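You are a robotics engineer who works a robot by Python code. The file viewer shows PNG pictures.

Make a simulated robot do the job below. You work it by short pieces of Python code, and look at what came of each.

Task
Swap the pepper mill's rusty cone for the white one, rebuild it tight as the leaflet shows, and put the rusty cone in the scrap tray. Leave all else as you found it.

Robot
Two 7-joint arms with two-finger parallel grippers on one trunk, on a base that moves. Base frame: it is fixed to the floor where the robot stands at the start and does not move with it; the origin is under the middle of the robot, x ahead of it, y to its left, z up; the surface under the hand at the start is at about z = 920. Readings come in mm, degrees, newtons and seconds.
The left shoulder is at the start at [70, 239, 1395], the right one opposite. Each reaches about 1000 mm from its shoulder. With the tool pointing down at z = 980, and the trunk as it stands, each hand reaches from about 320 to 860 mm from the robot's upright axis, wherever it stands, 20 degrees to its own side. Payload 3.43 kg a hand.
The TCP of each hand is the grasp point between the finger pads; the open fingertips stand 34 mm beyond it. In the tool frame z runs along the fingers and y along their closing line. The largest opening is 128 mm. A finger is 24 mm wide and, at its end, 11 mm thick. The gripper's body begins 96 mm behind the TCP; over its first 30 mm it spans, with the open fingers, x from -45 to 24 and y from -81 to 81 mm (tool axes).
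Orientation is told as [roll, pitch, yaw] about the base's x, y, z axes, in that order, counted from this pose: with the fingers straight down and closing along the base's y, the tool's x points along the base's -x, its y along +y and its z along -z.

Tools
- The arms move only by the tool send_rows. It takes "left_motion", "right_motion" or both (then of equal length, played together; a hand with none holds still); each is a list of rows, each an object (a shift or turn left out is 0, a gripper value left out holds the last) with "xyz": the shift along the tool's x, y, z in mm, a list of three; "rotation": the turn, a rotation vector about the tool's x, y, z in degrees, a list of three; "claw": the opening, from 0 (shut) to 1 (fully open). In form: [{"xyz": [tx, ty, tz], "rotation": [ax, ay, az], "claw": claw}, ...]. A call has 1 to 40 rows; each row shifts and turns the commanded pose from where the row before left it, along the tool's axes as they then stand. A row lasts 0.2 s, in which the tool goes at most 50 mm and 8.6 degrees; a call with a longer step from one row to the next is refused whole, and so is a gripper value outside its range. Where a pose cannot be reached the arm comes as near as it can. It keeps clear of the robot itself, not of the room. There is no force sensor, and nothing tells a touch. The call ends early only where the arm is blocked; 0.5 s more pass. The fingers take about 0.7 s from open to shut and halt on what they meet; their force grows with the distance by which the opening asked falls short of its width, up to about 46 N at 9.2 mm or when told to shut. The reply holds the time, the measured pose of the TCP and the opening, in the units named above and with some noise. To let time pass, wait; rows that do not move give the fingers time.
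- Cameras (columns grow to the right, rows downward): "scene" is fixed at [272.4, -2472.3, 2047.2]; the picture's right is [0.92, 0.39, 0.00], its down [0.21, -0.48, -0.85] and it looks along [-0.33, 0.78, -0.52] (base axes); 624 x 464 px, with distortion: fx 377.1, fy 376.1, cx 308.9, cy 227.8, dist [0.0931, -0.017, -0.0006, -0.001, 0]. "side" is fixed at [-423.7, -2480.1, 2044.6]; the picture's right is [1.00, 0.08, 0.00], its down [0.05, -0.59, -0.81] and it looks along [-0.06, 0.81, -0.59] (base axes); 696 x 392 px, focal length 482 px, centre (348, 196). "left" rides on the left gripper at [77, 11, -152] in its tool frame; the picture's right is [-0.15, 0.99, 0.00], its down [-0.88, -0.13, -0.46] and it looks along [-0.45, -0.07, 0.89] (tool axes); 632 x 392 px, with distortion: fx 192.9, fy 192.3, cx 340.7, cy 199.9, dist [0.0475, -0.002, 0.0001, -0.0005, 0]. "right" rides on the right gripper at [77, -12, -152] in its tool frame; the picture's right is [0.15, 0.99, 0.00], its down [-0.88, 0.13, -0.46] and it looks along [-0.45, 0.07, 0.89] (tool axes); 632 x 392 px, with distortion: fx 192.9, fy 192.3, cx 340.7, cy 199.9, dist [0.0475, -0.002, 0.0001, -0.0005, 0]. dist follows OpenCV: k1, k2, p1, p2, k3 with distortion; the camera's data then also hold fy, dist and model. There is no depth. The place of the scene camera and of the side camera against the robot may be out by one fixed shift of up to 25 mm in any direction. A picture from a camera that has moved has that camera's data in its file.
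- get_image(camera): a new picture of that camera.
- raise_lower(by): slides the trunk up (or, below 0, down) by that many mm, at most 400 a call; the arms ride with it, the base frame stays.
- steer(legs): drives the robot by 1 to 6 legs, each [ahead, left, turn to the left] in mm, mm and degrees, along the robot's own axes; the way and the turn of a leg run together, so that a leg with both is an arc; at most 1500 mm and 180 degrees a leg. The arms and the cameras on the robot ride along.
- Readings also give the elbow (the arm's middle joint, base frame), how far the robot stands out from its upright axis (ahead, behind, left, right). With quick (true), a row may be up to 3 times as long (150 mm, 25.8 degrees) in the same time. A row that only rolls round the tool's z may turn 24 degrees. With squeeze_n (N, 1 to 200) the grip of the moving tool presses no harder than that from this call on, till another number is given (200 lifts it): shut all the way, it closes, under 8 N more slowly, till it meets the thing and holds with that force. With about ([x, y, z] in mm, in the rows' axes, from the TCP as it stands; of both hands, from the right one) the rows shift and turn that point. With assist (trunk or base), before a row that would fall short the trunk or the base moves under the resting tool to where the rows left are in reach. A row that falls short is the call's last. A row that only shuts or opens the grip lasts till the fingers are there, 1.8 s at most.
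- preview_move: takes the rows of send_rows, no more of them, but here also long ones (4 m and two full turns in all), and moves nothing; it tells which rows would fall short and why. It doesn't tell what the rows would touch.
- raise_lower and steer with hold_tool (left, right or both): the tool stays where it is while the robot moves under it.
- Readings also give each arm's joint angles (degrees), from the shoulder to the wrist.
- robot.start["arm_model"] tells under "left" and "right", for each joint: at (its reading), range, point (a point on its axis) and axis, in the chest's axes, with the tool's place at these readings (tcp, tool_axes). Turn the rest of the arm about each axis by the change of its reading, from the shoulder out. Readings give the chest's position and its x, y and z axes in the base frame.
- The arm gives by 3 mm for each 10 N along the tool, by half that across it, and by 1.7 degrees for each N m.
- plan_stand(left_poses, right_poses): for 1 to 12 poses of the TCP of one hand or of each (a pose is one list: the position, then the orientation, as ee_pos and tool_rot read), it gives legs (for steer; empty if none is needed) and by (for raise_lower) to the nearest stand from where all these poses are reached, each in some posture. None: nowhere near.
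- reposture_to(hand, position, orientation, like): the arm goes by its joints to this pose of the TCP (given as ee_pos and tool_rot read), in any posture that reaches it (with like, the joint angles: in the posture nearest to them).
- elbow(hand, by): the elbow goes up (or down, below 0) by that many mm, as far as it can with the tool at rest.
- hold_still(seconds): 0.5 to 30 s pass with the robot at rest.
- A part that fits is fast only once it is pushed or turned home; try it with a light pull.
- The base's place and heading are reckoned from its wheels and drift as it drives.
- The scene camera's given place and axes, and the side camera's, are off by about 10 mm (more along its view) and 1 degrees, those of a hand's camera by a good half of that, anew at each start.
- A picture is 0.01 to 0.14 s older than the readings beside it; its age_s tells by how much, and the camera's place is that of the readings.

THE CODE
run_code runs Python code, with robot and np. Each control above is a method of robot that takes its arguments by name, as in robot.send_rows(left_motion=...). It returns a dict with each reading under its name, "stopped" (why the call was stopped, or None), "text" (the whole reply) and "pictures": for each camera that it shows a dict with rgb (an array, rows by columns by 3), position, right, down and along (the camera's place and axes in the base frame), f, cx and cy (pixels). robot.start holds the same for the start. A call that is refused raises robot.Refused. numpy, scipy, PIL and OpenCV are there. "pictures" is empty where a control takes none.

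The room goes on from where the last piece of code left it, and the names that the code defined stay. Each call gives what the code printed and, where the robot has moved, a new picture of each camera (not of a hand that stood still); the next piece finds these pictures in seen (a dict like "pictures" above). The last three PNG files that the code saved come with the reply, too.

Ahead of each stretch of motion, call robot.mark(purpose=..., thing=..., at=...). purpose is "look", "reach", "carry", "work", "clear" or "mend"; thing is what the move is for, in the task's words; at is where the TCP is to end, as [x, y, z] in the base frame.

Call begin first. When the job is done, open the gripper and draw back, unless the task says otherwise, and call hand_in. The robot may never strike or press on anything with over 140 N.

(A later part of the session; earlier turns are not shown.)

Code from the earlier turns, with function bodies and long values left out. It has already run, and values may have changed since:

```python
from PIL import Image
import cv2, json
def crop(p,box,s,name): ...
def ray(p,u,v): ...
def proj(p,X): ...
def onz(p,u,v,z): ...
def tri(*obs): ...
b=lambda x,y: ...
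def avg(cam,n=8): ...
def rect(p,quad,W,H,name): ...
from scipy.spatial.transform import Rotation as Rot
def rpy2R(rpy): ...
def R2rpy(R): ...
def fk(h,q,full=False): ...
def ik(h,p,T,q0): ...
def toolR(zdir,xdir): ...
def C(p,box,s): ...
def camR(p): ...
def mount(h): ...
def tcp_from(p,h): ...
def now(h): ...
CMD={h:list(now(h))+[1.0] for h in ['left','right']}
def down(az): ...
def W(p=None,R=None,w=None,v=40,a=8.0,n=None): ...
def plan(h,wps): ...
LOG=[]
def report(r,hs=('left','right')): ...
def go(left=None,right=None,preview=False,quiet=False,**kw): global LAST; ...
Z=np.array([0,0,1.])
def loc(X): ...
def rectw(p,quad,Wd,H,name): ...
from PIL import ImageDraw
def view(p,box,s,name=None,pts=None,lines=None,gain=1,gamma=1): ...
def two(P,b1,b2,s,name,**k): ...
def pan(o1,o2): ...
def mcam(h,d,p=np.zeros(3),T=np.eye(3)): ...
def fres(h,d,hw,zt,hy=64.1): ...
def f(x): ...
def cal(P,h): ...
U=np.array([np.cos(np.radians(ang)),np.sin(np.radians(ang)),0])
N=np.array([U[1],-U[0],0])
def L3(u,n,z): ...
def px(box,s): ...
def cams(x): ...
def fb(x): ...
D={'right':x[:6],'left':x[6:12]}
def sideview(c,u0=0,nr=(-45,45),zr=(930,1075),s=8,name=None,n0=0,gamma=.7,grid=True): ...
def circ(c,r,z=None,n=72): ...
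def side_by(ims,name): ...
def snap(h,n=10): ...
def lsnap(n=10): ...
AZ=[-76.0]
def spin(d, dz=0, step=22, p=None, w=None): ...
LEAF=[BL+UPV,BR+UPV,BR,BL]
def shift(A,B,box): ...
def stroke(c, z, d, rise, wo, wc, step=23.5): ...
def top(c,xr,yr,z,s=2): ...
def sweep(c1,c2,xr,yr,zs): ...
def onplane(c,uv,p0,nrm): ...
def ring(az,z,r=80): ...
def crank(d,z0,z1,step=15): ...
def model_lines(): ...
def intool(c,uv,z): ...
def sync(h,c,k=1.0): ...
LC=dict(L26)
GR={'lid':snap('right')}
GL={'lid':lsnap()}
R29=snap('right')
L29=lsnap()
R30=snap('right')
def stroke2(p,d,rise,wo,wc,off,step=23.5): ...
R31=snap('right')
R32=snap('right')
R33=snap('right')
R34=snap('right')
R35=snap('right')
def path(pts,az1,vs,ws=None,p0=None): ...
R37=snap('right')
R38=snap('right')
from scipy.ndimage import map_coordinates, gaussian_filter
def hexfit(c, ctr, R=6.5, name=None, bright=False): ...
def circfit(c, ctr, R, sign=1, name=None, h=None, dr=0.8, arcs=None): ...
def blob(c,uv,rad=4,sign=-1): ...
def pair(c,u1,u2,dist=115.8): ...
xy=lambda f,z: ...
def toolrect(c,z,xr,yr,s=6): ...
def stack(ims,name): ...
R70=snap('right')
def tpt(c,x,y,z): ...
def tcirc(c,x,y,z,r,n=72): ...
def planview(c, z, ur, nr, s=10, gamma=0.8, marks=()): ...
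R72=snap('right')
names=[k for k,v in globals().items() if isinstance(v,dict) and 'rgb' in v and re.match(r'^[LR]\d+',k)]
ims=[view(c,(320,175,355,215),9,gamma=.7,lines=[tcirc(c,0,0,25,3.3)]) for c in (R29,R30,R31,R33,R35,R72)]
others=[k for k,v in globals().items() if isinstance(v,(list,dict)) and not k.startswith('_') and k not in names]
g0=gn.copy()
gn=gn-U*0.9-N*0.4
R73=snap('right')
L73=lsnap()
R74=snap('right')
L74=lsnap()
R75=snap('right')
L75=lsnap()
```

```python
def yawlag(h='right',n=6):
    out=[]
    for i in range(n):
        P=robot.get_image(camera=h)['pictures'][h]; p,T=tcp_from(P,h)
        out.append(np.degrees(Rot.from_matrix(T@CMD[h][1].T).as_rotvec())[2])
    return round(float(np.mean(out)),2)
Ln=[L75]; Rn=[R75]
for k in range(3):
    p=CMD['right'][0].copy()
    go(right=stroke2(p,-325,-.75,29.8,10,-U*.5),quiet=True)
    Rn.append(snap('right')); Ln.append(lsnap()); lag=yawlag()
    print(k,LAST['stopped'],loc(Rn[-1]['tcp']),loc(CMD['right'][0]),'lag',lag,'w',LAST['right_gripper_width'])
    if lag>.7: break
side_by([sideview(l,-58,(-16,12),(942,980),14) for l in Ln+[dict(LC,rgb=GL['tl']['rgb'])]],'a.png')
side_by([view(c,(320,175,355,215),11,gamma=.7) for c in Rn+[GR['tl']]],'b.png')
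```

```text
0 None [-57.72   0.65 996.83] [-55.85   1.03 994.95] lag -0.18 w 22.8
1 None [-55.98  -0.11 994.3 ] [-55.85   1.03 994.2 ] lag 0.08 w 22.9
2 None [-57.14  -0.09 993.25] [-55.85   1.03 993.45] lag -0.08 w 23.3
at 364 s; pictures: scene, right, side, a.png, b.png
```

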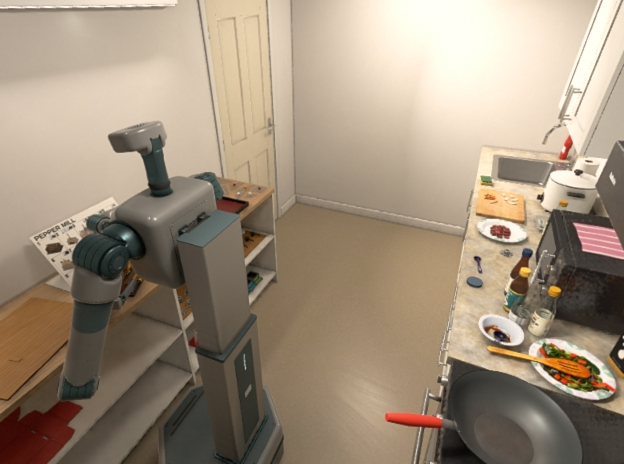

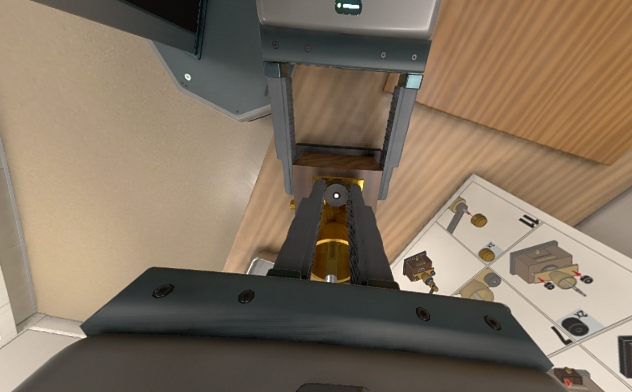

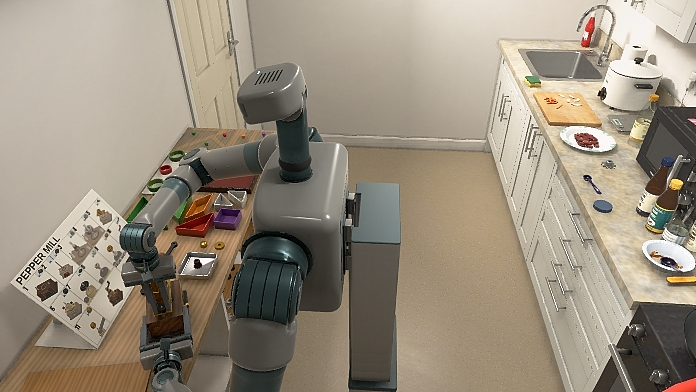

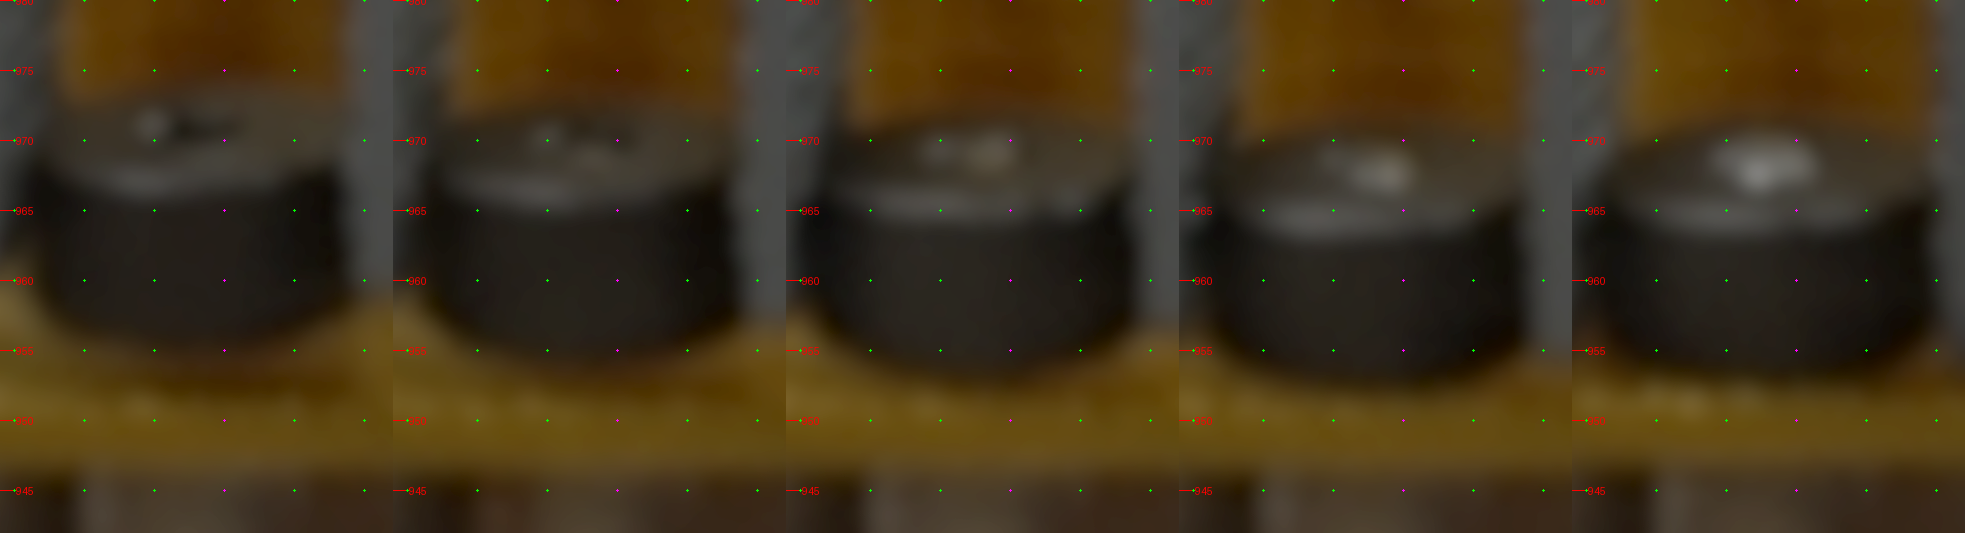

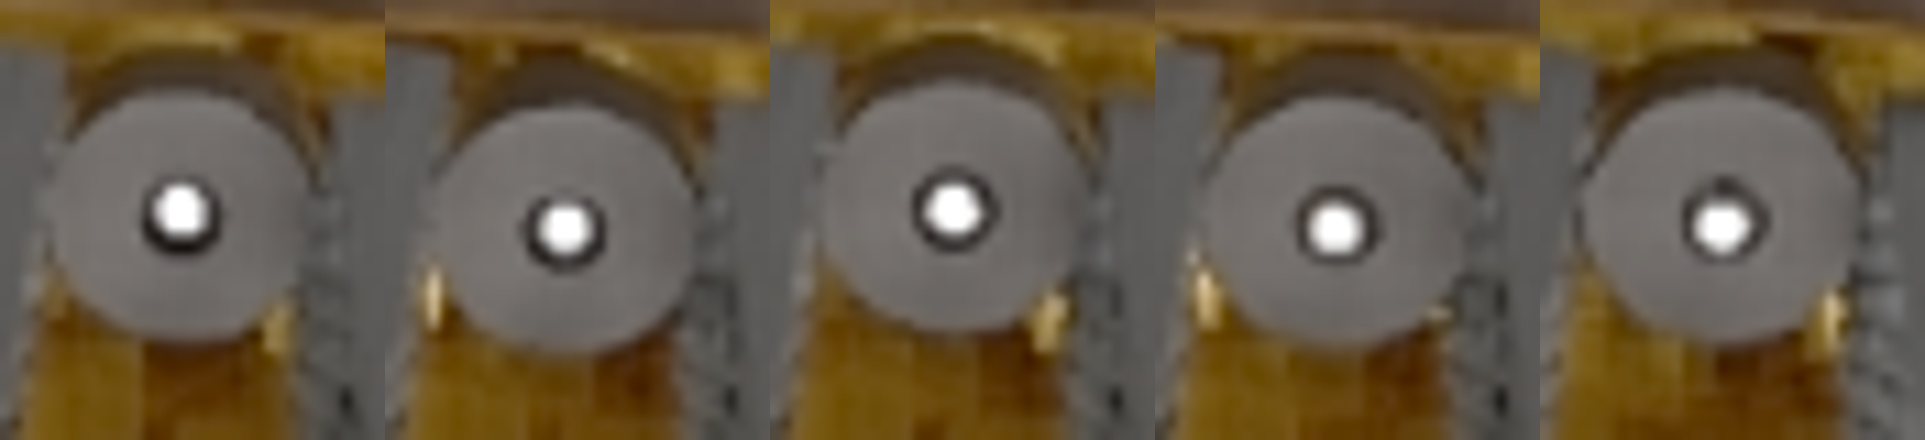

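```python
def tighten(p,wo,wc,off,chunks,rate,lim=.8,back=325):
    wp=[W(p+off*.5),W(w=wo)]+spin(back,p=p+off,step=23.5)[:-1]+[W(p,down(AZ[0]),a=24),W(w=wc)]
    for i,d in enumerate(chunks):
        wp+=spin(-d,dz=-rate*d/360,p=p if i==0 else None,step=20)
        go(right=wp,quiet=True); wp=[]
        lag=yawlag(); print('turned',d,'az',AZ[0],'lag',lag,'w',LAST['right_gripper_width'],LAST['stopped'],loc(LAST['right_ee_pos']))
        if lag>lim: return True
    return False
print(tighten(CMD['right'][0].copy(),29.8,10,-U*.5,[140,100,85],.8))
R76=snap('right'); L76=lsnap()
side_by([sideview(l,-58,(-22,18),(942,980),14) for l in [Ln[-1],L76,dict(LC,rgb=GL['tl']['rgb'])]],'a.png')
side_by([view(c,(320,175,355,215),14,gamma=.7) for c in [Rn[-1],R76,GR['tl']]],'b.png')
```

```text
turned 140 az 115 lag -0.15 w 23.4 None [-58.24  -0.82 990.2 ]
turned 100 az 15 lag 0.56 w 24.6 None [-57.44   1.   991.6 ]
turned 85 az -70 lag 0.75 w 24.4 None [-56.55  -1.35 992.2 ]
False
at 374 s; pictures: scene, side, a.png, b.png
```

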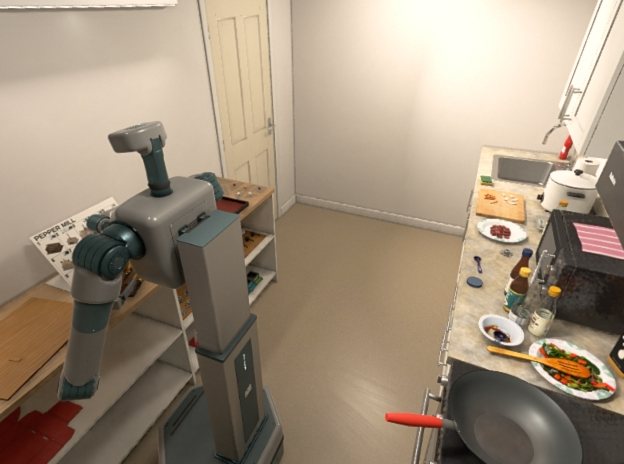

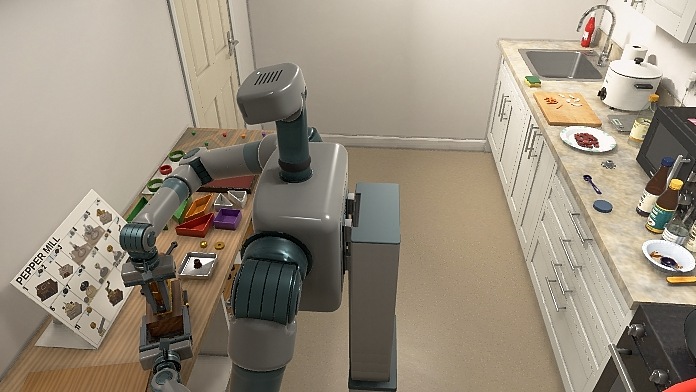

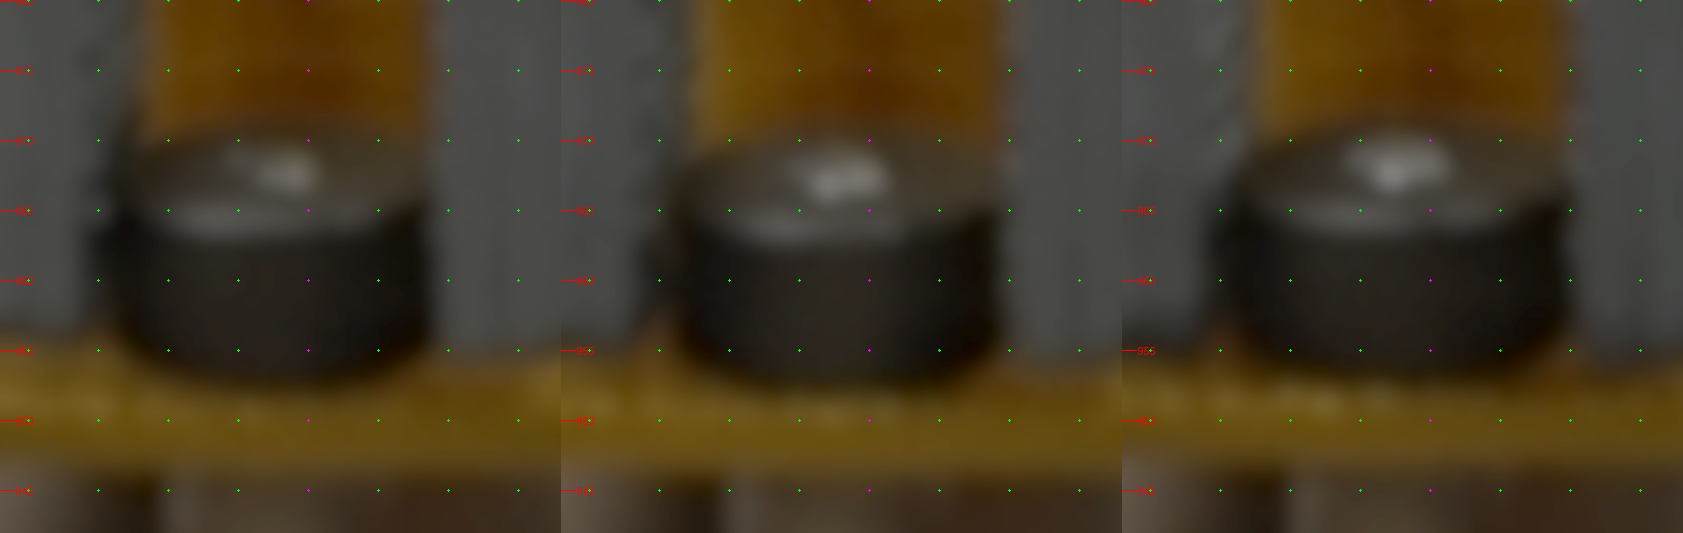

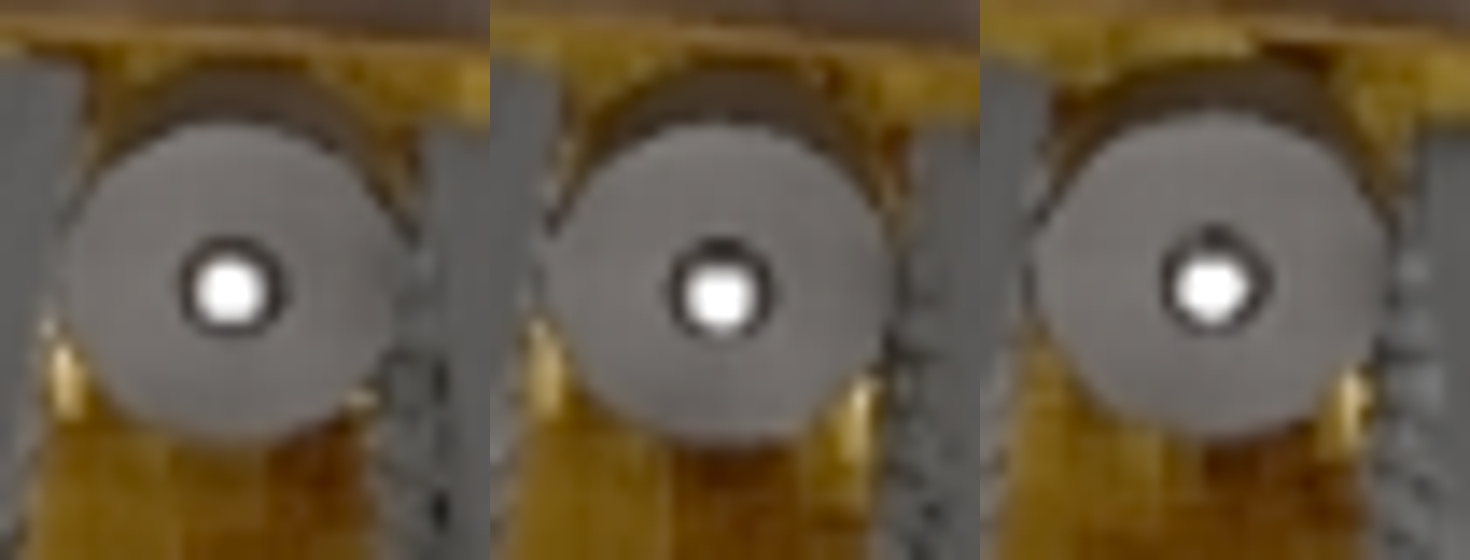

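```python
Ra=snap('right',24); print('lag before',yawlag(n=10),LAST['right_joint angles'],LAST['right_gripper_width'])
go(right=spin(-14,step=7),quiet=True)
print('lag after',yawlag(n=10),LAST['right_joint angles'],LAST['right_gripper_width'],LAST['stopped'])
Rb=snap('right',24); Lb=lsnap()
def topv(c,z,h=17,s=18,gamma=.8):
    o=c['tcp']+c['T'][:,2]*z
    a=rectw(c,[o-U*h-N*h,o+U*h-N*h,o+U*h+N*h,o-U*h+N*h],2*h*s+1,2*h*s+1,None)
    a=np.clip((a.astype(float)-40)*2.2,0,255).astype(np.uint8)
    return Image.fromarray(a)
side_by([topv(Ra,24),topv(Rb,24),topv(GR['tl'],24.5)],'a.png')
print(GR['tl']['w'],GR['tr']['w'],[c['w'] for c in (R30,R31,R32,R33,R35,R38)])
```

```text
lag before 0.75 [65.5, 27.1, -86.3, 114.3, 66.8, -91.7, 156.5] 24.4
lag after 0.15 [63.6, 27.1, -84.0, 114.5, 65.8, -93.5, 170.2] 24.4 None
24.4 23.6 [24.4, 22.9, 22.9, 24.1, 24.9, 23.3]
at 375 s; pictures: scene, right, side, a.png
```

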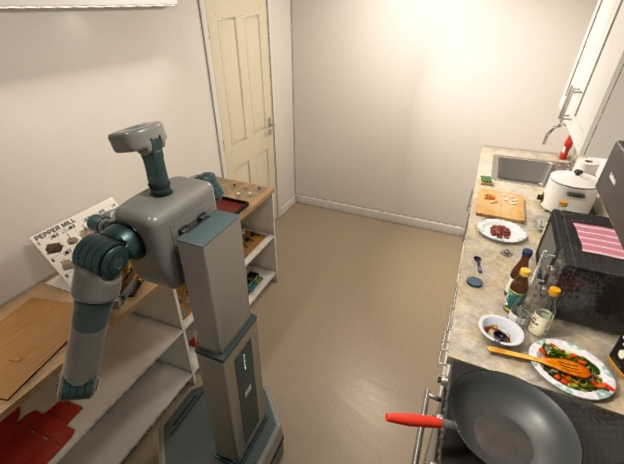

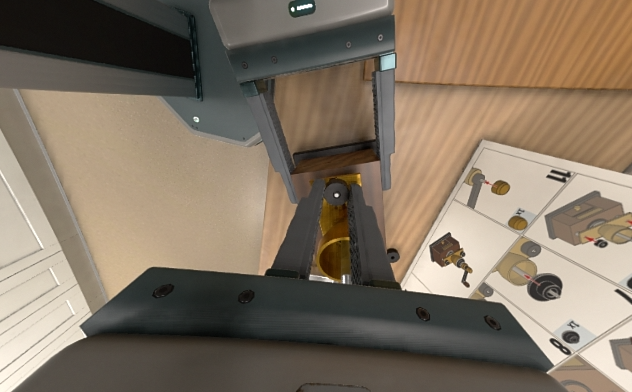

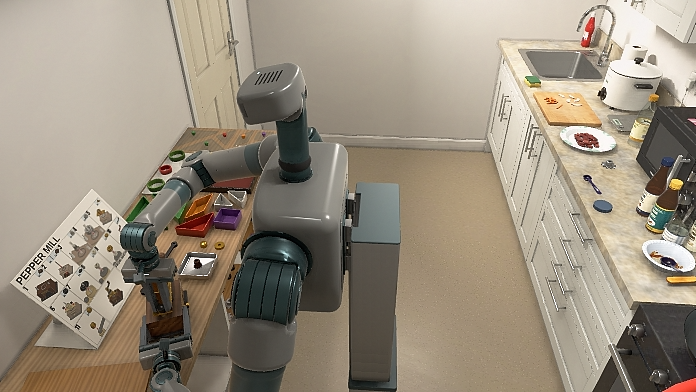

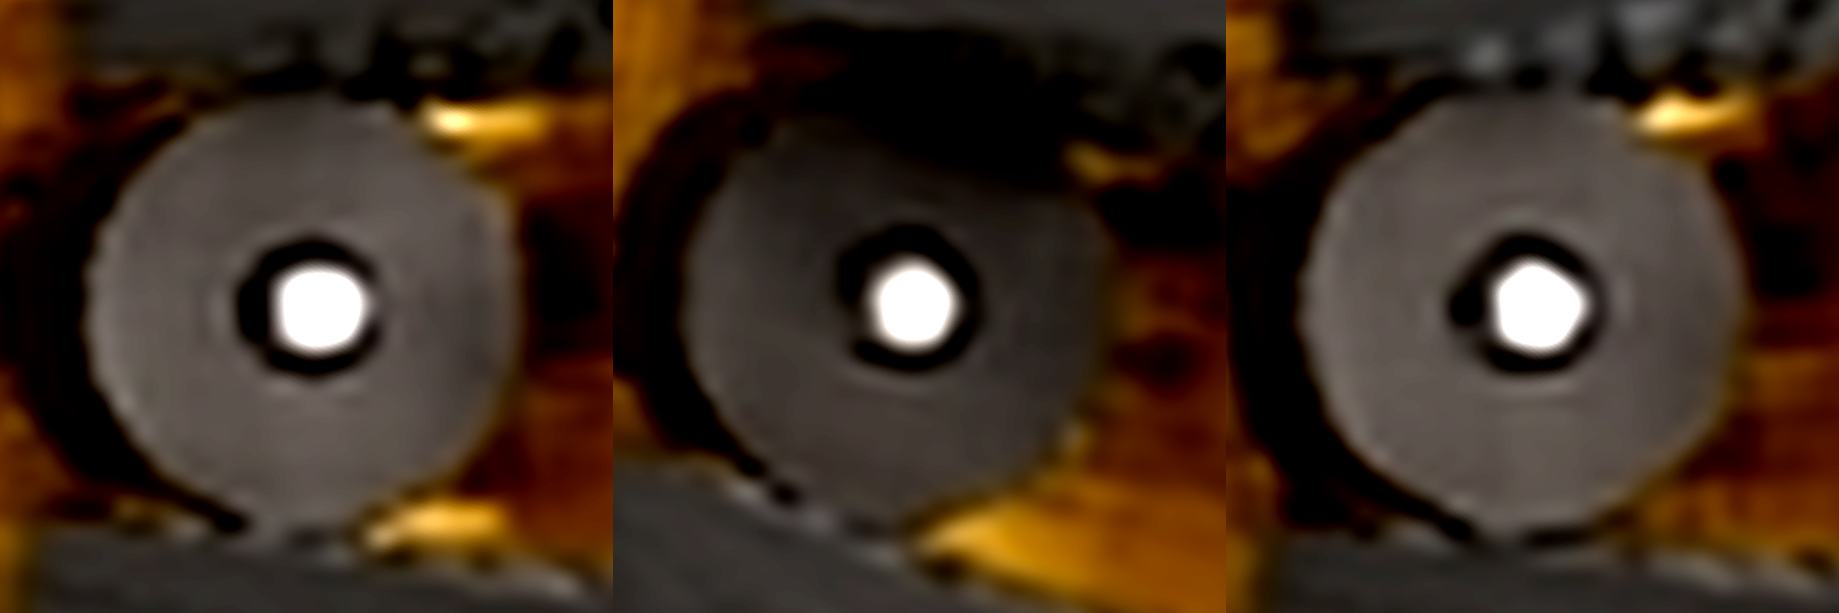

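```python
def cmdcam(c): return dict(mcam('right',D['right'],c['cmd'][0],c['cmd'][1]),rgb=c['rgb'])
def plane_img(c,z,ur,nr,s=1.5):
    a=rectw(c,[L3(ur[0],nr[0],z),L3(ur[1],nr[0],z),L3(ur[1],nr[1],z),L3(ur[0],nr[1],z)],int((ur[1]-ur[0])*s)+1,int((nr[1]-nr[0])*s)+1,None)
    return a
def relyaw(a,b,ur,nr,z=861.5):
    A,B=[cv2.cvtColor(plane_img(cmdcam(c),z,ur,nr),cv2.COLOR_RGB2GRAY).astype(np.float32) for c in (a,b)]
    A,B=[gaussian_filter(x,1.2)-gaussian_filter(x,12) for x in (A,B)]
    m=20; w=np.float32([[1,0,m],[0,1,m]])
    cc,w=cv2.findTransformECC(A[m:-m,m:-m].copy(),B,w,cv2.MOTION_EUCLIDEAN,(3,200,1e-6),None,1)
    return round(float(np.degrees(np.arctan2(w[1,0],w[0,0]))),2),round(cc,2)
reg=((-330,-110),(-260,-100))
for nm,c in [('n0',Rn[0]),('n1',Rn[1]),('n2',Rn[2]),('R76',R76),('Ra',Ra),('Rb',Rb),('GR',GR['tl'])]:
    print(nm,relyaw(Rn[3],c,*reg), 'read lag',round(np.degrees(Rot.from_matrix(c['T']@c['cmd'][1].T).as_rotvec())[2],2))
side_by([Image.fromarray(plane_img(cmdcam(c),861.5,*reg)) for c in (Rn[3],Ra,Rb)],'a.png')
```

```text
n0 (-0.06, 0.98) read lag 0.22
n1 (-0.12, 0.98) read lag -0.18
n2 (0.06, 1.0) read lag 0.08
R76 (-0.0, 0.97) read lag 0.75
Ra (-0.0, 0.97) read lag 0.75
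Traceback (most recent call last):
  File "code112", line 14, in <module>
    print(nm,relyaw(Rn[3],c,*reg), 'read lag',round(np.degrees(Rot.from_matrix(c['T']@c['cmd'][1].T).as_rotvec())[2],2))
             ~~~~~~^^^^^^^^^^^^^^
  File "code112", line 10, in relyaw
    cc,w=cv2.findTransformECC(A[m:-m,m:-m].copy(),B,w,cv2.MOTION_EUCLIDEAN,(3,200,1e-6),None,1)
         ~~~~~~~~~~~~~~~~~~~~^^^^^^^^^^^^^^^^^^^^^^^^^^^^^^^^^^^^^^^^^^^^^^^^^^^^^^^^^^^^^^^^^^
cv2.error: OpenCV(4.12.0) /io/opencv/modules/video/src/ecc.cpp:589: error: (-7:Iterations do not converge) The algorithm stopped before its convergence. The correlation is going to be minimized. Images may be uncorrelated or non-overlapped in function 'findTransformECC'
at 375 s; pictures: none, as the robot has not moved
```

```python
from scipy.optimize import least_squares
def relpose(a,b,show=None):
    # true pose error of b against a (both measured from their commanded poses), from floor and shelf features
    ca,cb=cmdcam(a),cmdcam(b)
    ga,gb=[cv2.cvtColor(c['rgb'].astype(np.uint8),cv2.COLOR_RGB2GRAY) for c in (a,b)]
    m=np.zeros_like(ga); m[6:262,8:-8]=255; m[150:,255:405]=0; m[:300,:50]=255
    P=cv2.goodFeaturesToTrack(ga,500,.004,6,mask=m)[:,0]
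    X=[];K=[]
    for i,(u,v) in enumerate(P):
        x=onz(ca,u,v,861.5); l=loc(x)
        if x[0]<-960 and not (abs(l[1])<110 and l[0]<110): X.append(x); K.append(i)
        elif x[0]>-880 and not (abs(l[1])<130 and l[0]<0):
            y=onz(ca,u,v,0)
            X.append(y); K.append(i)
    X=np.array(X); P=P[K]; g=proj(cb,X).astype(np.float32)
    Q,st,er=cv2.calcOpticalFlowPyrLK(ga,gb,P.astype(np.float32),g.copy(),winSize=(13,13),maxLevel=1,flags=cv2.OPTFLOW_USE_INITIAL_FLOW)
    ok=(st[:,0]>0)&(np.linalg.norm(Q-g,axis=1)<6); X,Q,P=X[ok],Q[ok],P[ok]
    def res(x): return (proj(mcam('right',D['right'],b['cmd'][0]+x[3:],Rot.from_rotvec(np.radians(x[:3])).as_matrix()@b['cmd'][1]),X)-Q).ravel()
    s=least_squares(res,np.zeros(6),loss='cauchy',f_scale=.2)
    if show:
        im=Image.fromarray(a['rgb'].astype(np.uint8)).resize((1264,784)); d=ImageDraw.Draw(im)
        for p_,x,r in zip(P,X,s.fun.reshape(-1,2)): d.ellipse([2*p_[0]-3,2*p_[1]-3,2*p_[0]+3,2*p_[1]+3],outline=(0,255,0) if np.linalg.norm(r)<.4 else (255,0,0))
        im.save(show)
    return np.round(s.x,2),len(X),round(float(np.median(np.abs(s.fun))),2)
for nm,c in [('n0',Rn[0]),('n1',Rn[1]),('n2',Rn[2]),('R76',R76),('Ra',Ra),('Rb',Rb)]:
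    print(nm,relpose(Rn[3],c,'a.png' if nm=='Ra' else None),np.degrees(Rot.from_matrix(c['T']@c['cmd'][1].T).as_rotvec()))
for t,c,tx in LOG[-4:]: print(tx[:900]); print()
```

```text
n0 (array([-0.05, -0.01,  0.33,  0.2 , -0.22,  2.6 ]), 82, 0.15) [0.09 0.09 0.22]
n1 (array([-0.13, -0.11, -0.02,  0.27, -1.42,  1.67]), 82, 0.13) [-0.02 -0.02 -0.18]
n2 (array([0.09, 0.04, 0.08, 0.14, 1.05, 0.96]), 84, 0.08) [0.23 0.04 0.08]
R76 (array([-0.21, -0.1 ,  0.77, -0.34, -0.55,  0.25]), 79, 0.12) [-0.16  0.08  0.75]
Ra (array([-0.18, -0.1 ,  0.76, -0.27, -0.63,  0.29]), 81, 0.11) [-0.16  0.08  0.75]
Rb (array([-0.47,  0.25,  0.16, -1.7 ,  0.72,  0.04]), 52, 0.66) [-0.25  0.24  0.15]
time: 370.5
left_ee_pos: [-1017.2, -1613.3, 920.3]
left_tool_rot: [0.4, 85.3, -64.7]
left_gripper_width: 99.7
left_joint angles: [7.1, 22.8, -45.8, 97.3, 108.8, -21.4, 90.3]
left_elbow: [-665.2, -2046.6, 993.4]
right_ee_pos: [-1021.0, -1603.8, 990.2]
right_tool_rot: [-0.1, -0.4, -65.0]
right_gripper_width: 23.4
right_joint angles: [81.9, 25.2, -107.3, 114.3, 74.1, -74.1, -21.3]
right_elbow: [-1003.5, -1275.0, 1327.5]
right joints allow a turn about the tool's z of: [210.0, -150.0]
trunk travel left (down, up): [-875.0, 65.0]
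robot x, y, heading: [-530.0, -1659.3, -178.8]
stands out: [560.0, 299.0, 468.0, 467.0]
chest position: [-536.0, -1662.9, 1394.1]
chest axes: [[-0.9997, -0.0225, -0.0033], [0.0225, -0.9997, -0.0004], [-0.0033, -0.0005, 1.0]]

time: 372.1
left_ee_pos: [-1017.7, -1613.4, 920.4]
left_tool_rot: [0.7, 85.3, -64.8]
left_gripper_width: 99.7
left_joint angles: [7.2, 22.8, -45.7, 97.1, 109.1, -21.9, 90.1]
left_elbow: [-665.3, -2044.7, 996.9]
right_ee_pos: [-1019.7, -1602.3, 991.6]
right_tool_rot: [0.0, 0.3, -164.4]
right_gripper_width: 24.6
right_joint angles: [73.7, 26.8, -96.8, 114.2, 70.8, -83.3, 75.1]
right_elbow: [-993.0, -1267.5, 1280.7]
right joints allow a turn about the tool's z of: [110.0, -250.0]
trunk travel left (down, up): [-875.0, 65.0]
robot x, y, heading: [-529.9, -1659.3, -178.8]
stands out: [554.0, 299.0, 468.0, 471.0]
chest position: [-535.9, -1662.6, 1394.3]
chest axes: [[-0.9997, -0.0225, -0.0033], [0.0225, -0.9997, -0.0002], [-0.0033, -0.0002, 1.0]]

time: 373.7
left_ee_pos: [-1017.4, -1613.3, 920.4]
left_tool_rot: [0.5, 85.3, -65.0]
left_gripper_width: 99.7
left_joint angles: [7.2, 22.8, -45.7, 97.1, 109.1, -22.0, 90.0]
left_elbow: [-667.9, -2048.4, 996.2]
right_ee_pos: [-1022.2, -1602.5, 992.2]
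right_tool_rot: [0.1, 0.2, 110.9]
right_gripper_width: 24.4
right_joint angles: [65.5, 27.1, -86.3, 114.3, 66.8, -91.7, 156.5]
right_elbow: [-975.5, -1266.2, 1231.4]
right joints allow a turn about the tool's z of: [30.0, -340.0]
trunk travel left (down, up): [-875.0, 65.0]
robot x, y, heading: [-529.9, -1659.2, -178.8]
stands out: [558.0, 299.0, 468.0, 471.0]
chest position: [-535.4, -1661.4, 1394.2]
chest axes: [[-0.9997, -0.0226, -0.0034], [0.0226, -0.9997, 0.0], [-0.0034, -0.0001, 1.0]]

time: 374.7
left_ee_pos: [-1017.4, -1613.4, 920.4]
left_tool_rot: [0.4, 85.1, -65.3]
left_gripper_width: 99.7
left_joint angles: [7.4, 23.0, -46.1, 97.2, 108.8, -21.7, 90.6]
left_elbow: [-666.2, -2051.0, 996.0]
right_ee_pos: [-1022.1, -1600.6, 993.3]
right_tool_rot: [0.2, 0.2, 96.3]
right_gripper_width: 24.4
right_joint angles: [63.6, 27.1, -84.0, 114.5, 65.8, -93.5, 170.2]
right_elbow: [-967.0, -1264.8, 1221.9]
right joints allow a turn about the tool's z of: [10.0, -350.0]
trunk travel left (down, up): [-875.0, 65.0]
robot x, y, heading: [-529.9, -1659.3, -178.8]
stands out: [555.0, 299.0, 469.0, 474.0]
chest position: [-535.2, -1661.5, 1394.3]
chest axes: [[-0.9997, -0.0225, -0.0032], [0.0225, -0.9997, 0.0], [-0.0032, -0.0001, 1.0]]
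at 375 s; pictures: a.png
```

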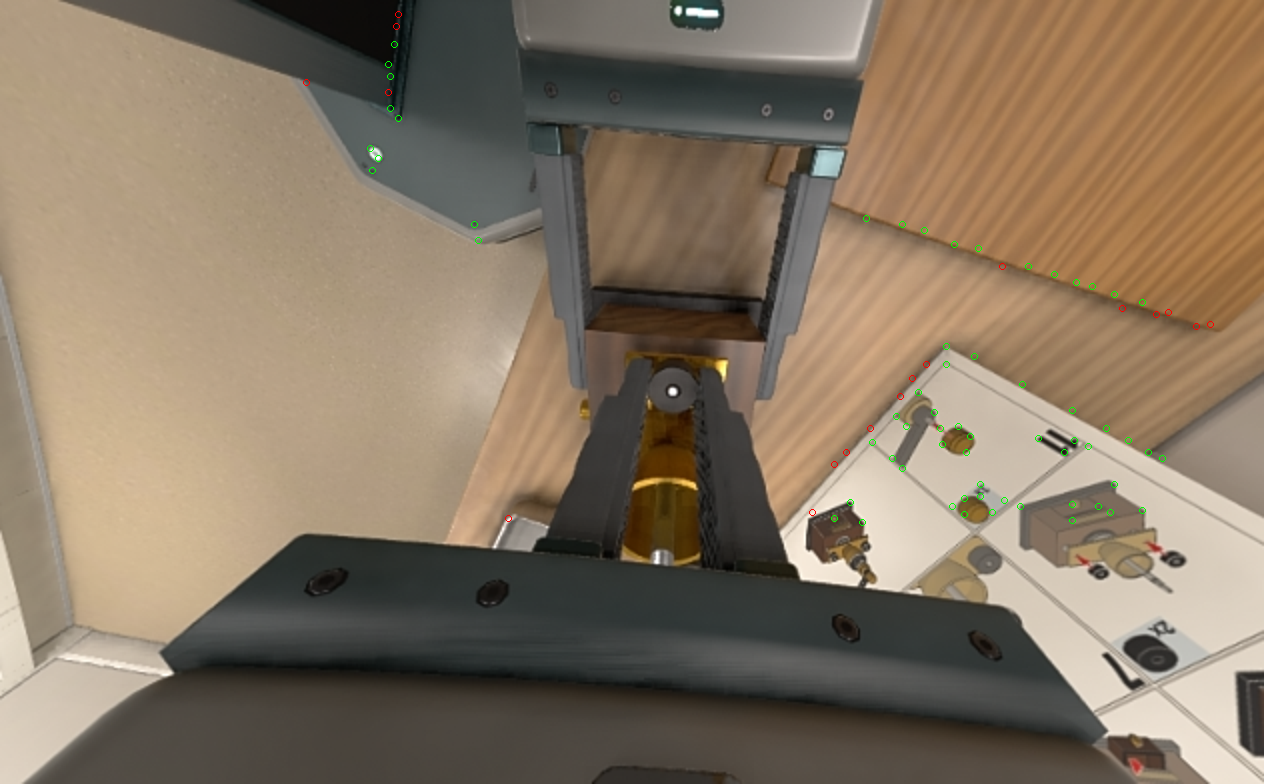

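```python
print(type(LEAF), LEAF if len(str(LEAF))<900 else str(LEAF)[:900])
TR=np.array([-1161.,-1460.,0]); p0=CMD['right'][0].copy(); a_keep=AZ[0]
pts=[p0+Z*20,p0+Z*52-U*2,L3(-62,-40,1050),L3(-15,-75,1050),L3(60,-85,1025),TR+Z*975,TR+Z*942]
wp=path(pts,95,[12,16,14,15,18,18,14],ws=[31,34,38,38,38,38,38]); print(len(wp),loc(TR))
go(right=[W(w=30.5)]+wp,preview=True); AZ[0]=a_keep
```

```text
<class 'list'> [array([-1368.67, -1686.11,  1112.5 ]), array([-1375.99, -1267.88,  1112.79]), array([-1209.99, -1265.88,   864.79]), array([-1202.67, -1684.11,   864.5 ])]
25 [131.6  -65.93   0.  ]
26 every row is in reach
at 375 s; pictures: scene, side
```

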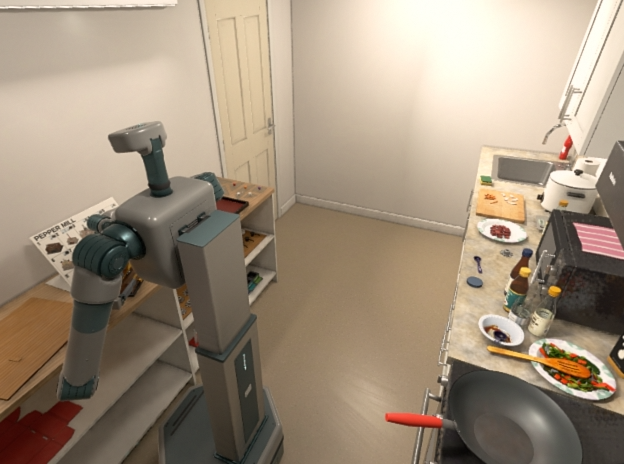

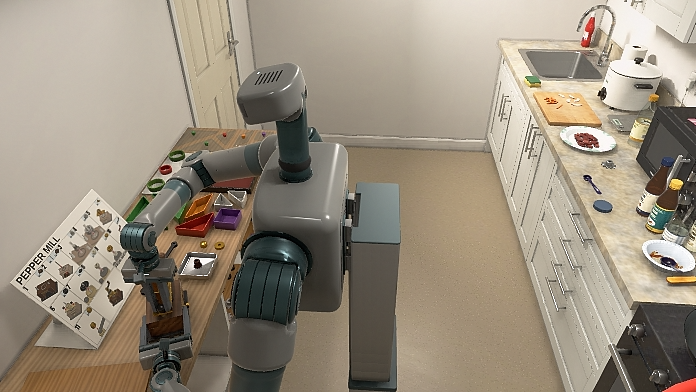

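```python
wp=path(pts,115,[12,16,14,15,18,18,14],ws=[31,34,38,38,38,38,38])
robot.mark(purpose='reach',thing='thumb nut',at=(TR+Z*898).tolist())
go(right=[W(w=30.5)]+wp)
R77=snap('right'); L77=lsnap()
view(R77,(260,110,420,250),6,'a.png')
side_by([sideview(l,-58,(-30,30),(940,985),14) for l in [L77,dict(LC,rgb=L29['rgb'])]],'b.png')
```

```text
t 380.9 stopped None {"right joints allow a turn about the tool's z of": [260.0, -110.0]} 
right cam-tcp [-1159.82 -1459.32   939.92] read [-1161.1, -1460.1, 941.4] err [ 1.18  0.68 -2.08] rot [-0.15 -0.2   0.  ] w 38.5 q [74.1, 35.8, -98.6, 89.3, 76.9, -72.1, -57.3]
at 381 s; pictures: scene, right, side, a.png, b.png
```

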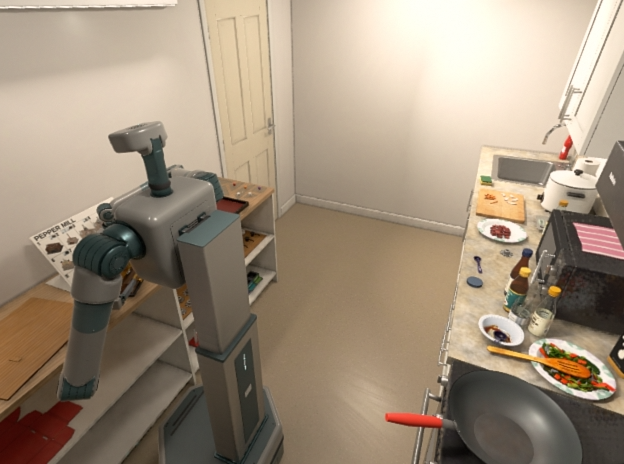

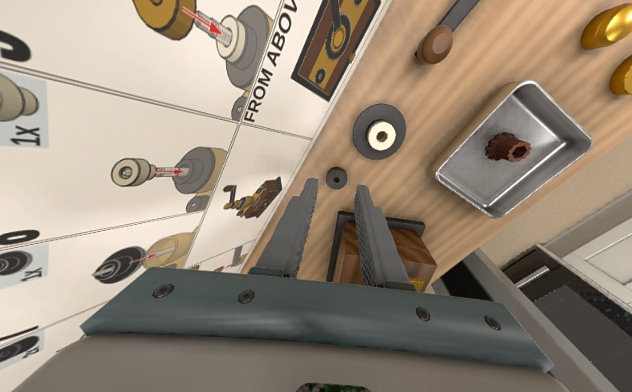

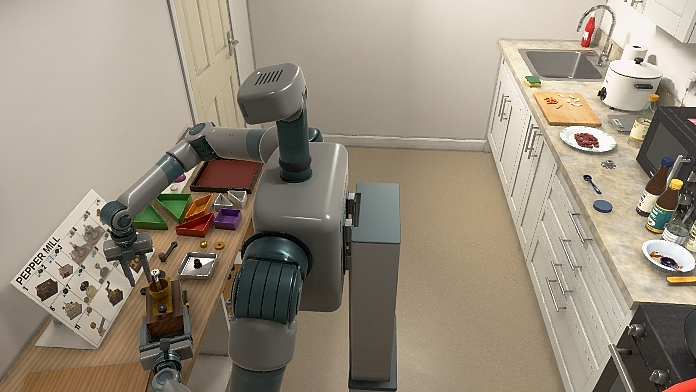

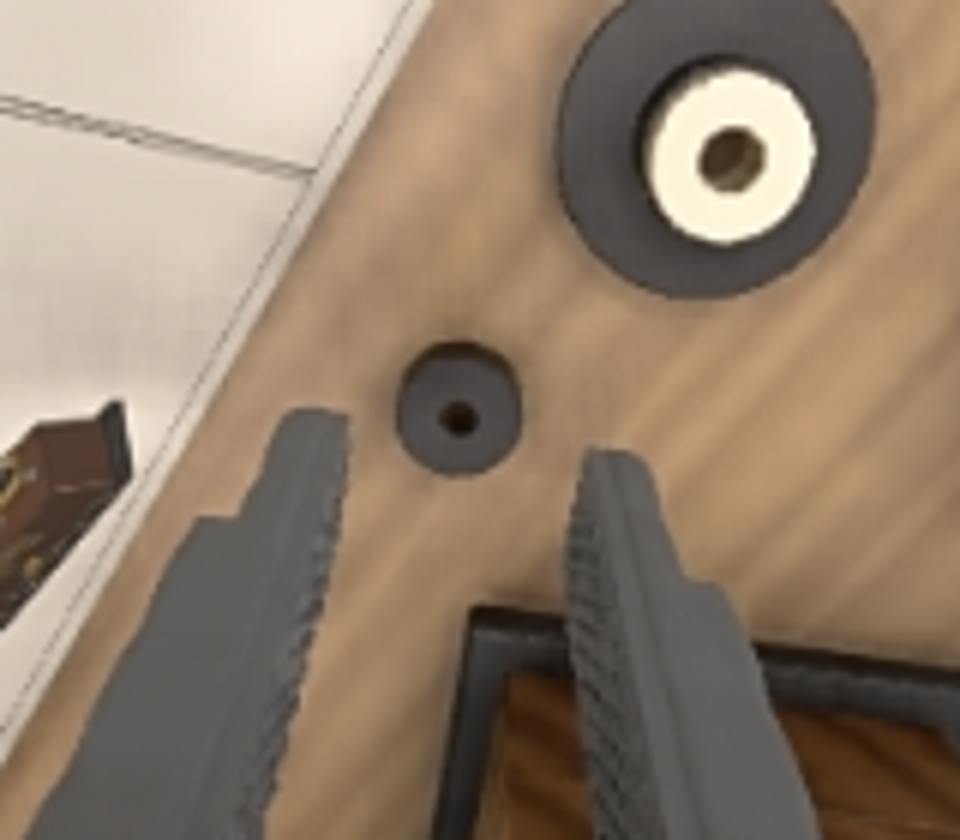

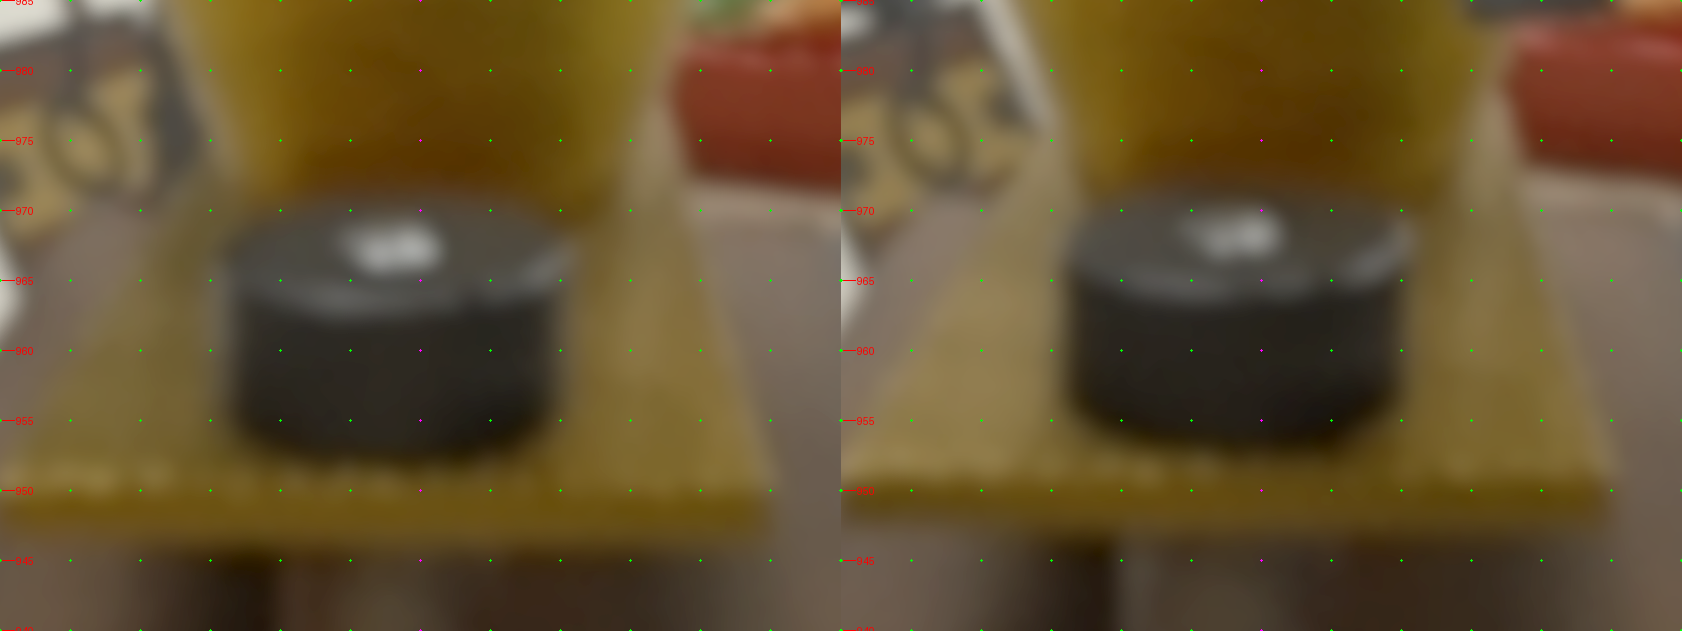

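```python
c=R77; X=onz(c,336.0,179.0,872.5); t_=c['T'].T@(X-c['tcp']); print(t_)
p=CMD['right'][0]+CMD['right'][1]@np.array([t_[0]+.3,t_[1],t_[2]-24.8])
robot.mark(purpose='reach',thing='thumb nut',at=p.tolist())
go(right=path([p+Z*14,p],135,[16,7.5],ws=[37,35])+[W(w=10)])
R78=snap('right')
side_by([view(c,(310,170,365,220),16,lines=[tcirc(c,0,0,25,12.3),tcirc(c,0,0,25,3.3)],gamma=.7) for c in (R78,R70)],'a.png')
```

```text
[-0.35 -1.03 68.16]
t 382.6 stopped None {"right joints allow a turn about the tool's z of": [260.0, -90.0]} 
right cam-tcp [-1160.22 -1461.23   898.36] read [-1161.7, -1461.2, 897.4] err [ 1.69 -0.75 -0.28] rot [-0.14 -0.13  0.05] w 23.0 q [72.0, 33.9, -101.8, 85.2, 75.9, -67.4, -78.1]
at 383 s; pictures: scene, right, side, a.png
```

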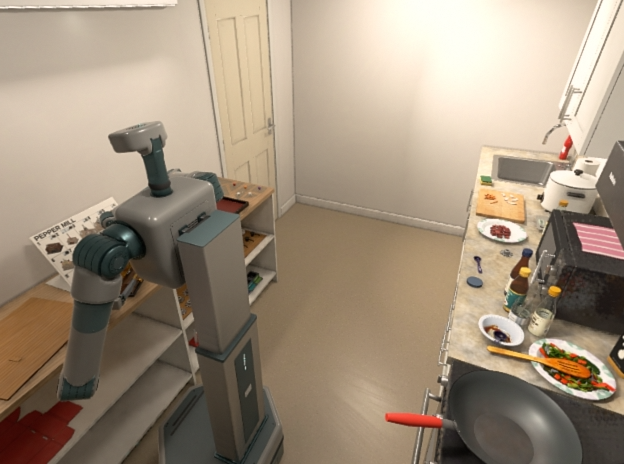

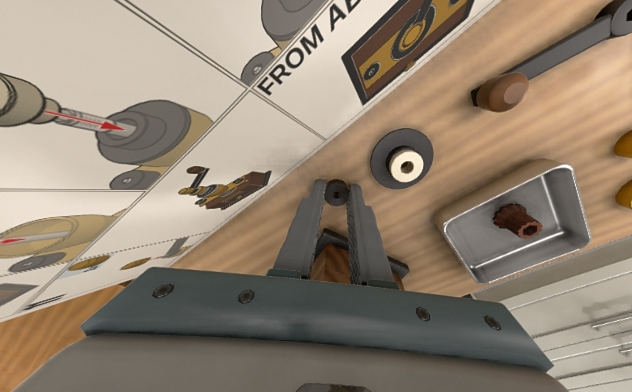

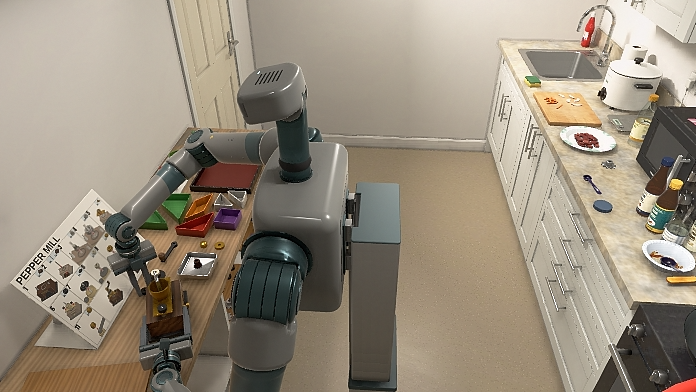

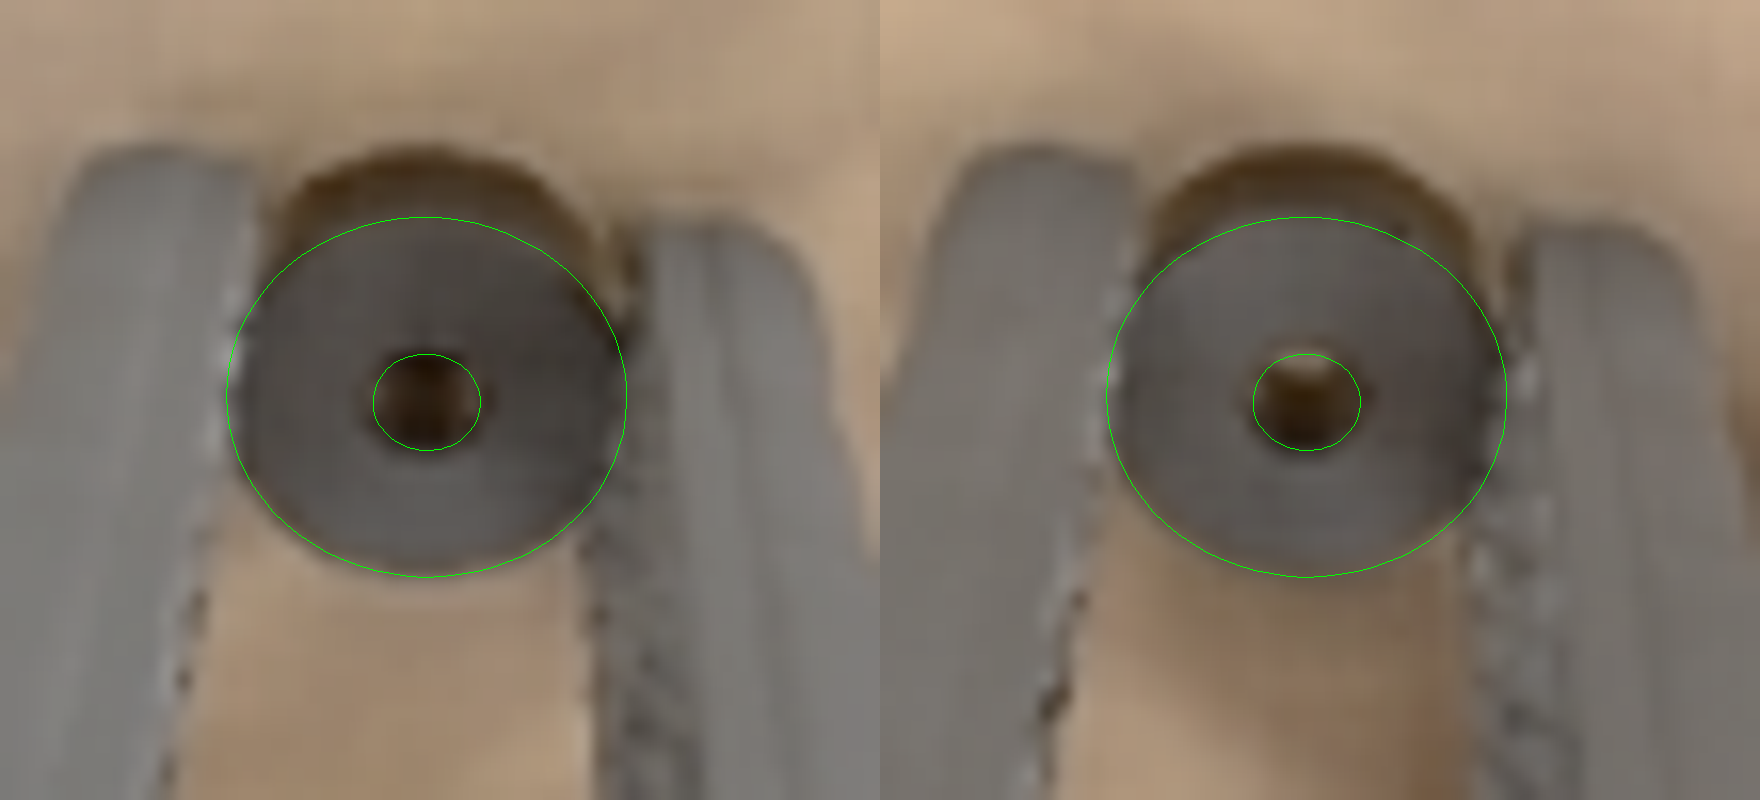

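```python
p0=CMD['right'][0].copy(); gf=L3(59.6,1.2,0)
robot.mark(purpose='carry',thing='thumb nut',at=(gf+Z*997).tolist())
go(right=path([p0+Z*22,p0+Z*75+[6,-2,0],L3(105,-30,1030),gf+N*7+U*5+Z*1032],215,[22,28,28,19]))
R79=snap('right')
view(R79,(200,120,420,260),8,'a.png',pts=[L3(57.8,0,968),L3(-57.8,0,968)],gamma=.8)
```

```text
Traceback (most recent call last):
  File "code117", line 4, in <module>
    go(right=path([p0+Z*22,p0+Z*75+[6,-2,0],L3(105,-30,1030),gf+N*7+U*5+Z*1032],215,[22,28,28,19]))
             ~~~~^^^^^^^^^^^^^^^^^^^^^^^^^^^^^^^^^^^^^^^^^^^^^^^^^^^^^^^^^^^^^^^^^^^^^^^^^^^^^^^^^
  File "code59", line 6, in path
    a0=AZ[0]; n=len(rows); assert abs(az1-a0)/n<=8.55,(n,az1-a0); AZ[0]=az1
                                  ^^^^^^^^^^^^^^^^^^^
AssertionError: (9, 80)
at 383 s; pictures: none, as the robot has not moved
```

```python
robot.mark(purpose='carry',thing='thumb nut',at=(gf+Z*997).tolist())
go(right=path([p0+Z*22,p0+Z*75+[6,-2,0],L3(105,-25,1028),gf+N*7+U*5+Z*1032],225,[22,20,22,15]))
R79=snap('right')
view(R79,(200,120,420,260),8,'a.png',pts=[L3(57.8,0,968),L3(-57.8,0,968)],gamma=.8)
```

```text
t 385.6 stopped None {"right joints allow a turn about the tool's z of": [330.0, -20.0]} 
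right cam-tcp [-1064.95 -1489.09  1033.42] read [-1066.1, -1489.6, 1031.8] err [ 0.39 -0.2   1.42] rot [ 0.08 -0.04  0.16] w 23.0 q [86.2, 39.9, -105.2, 114.1, 79.7, -75.3, -147.9]
at 386 s; pictures: scene, right, side, a.png
```

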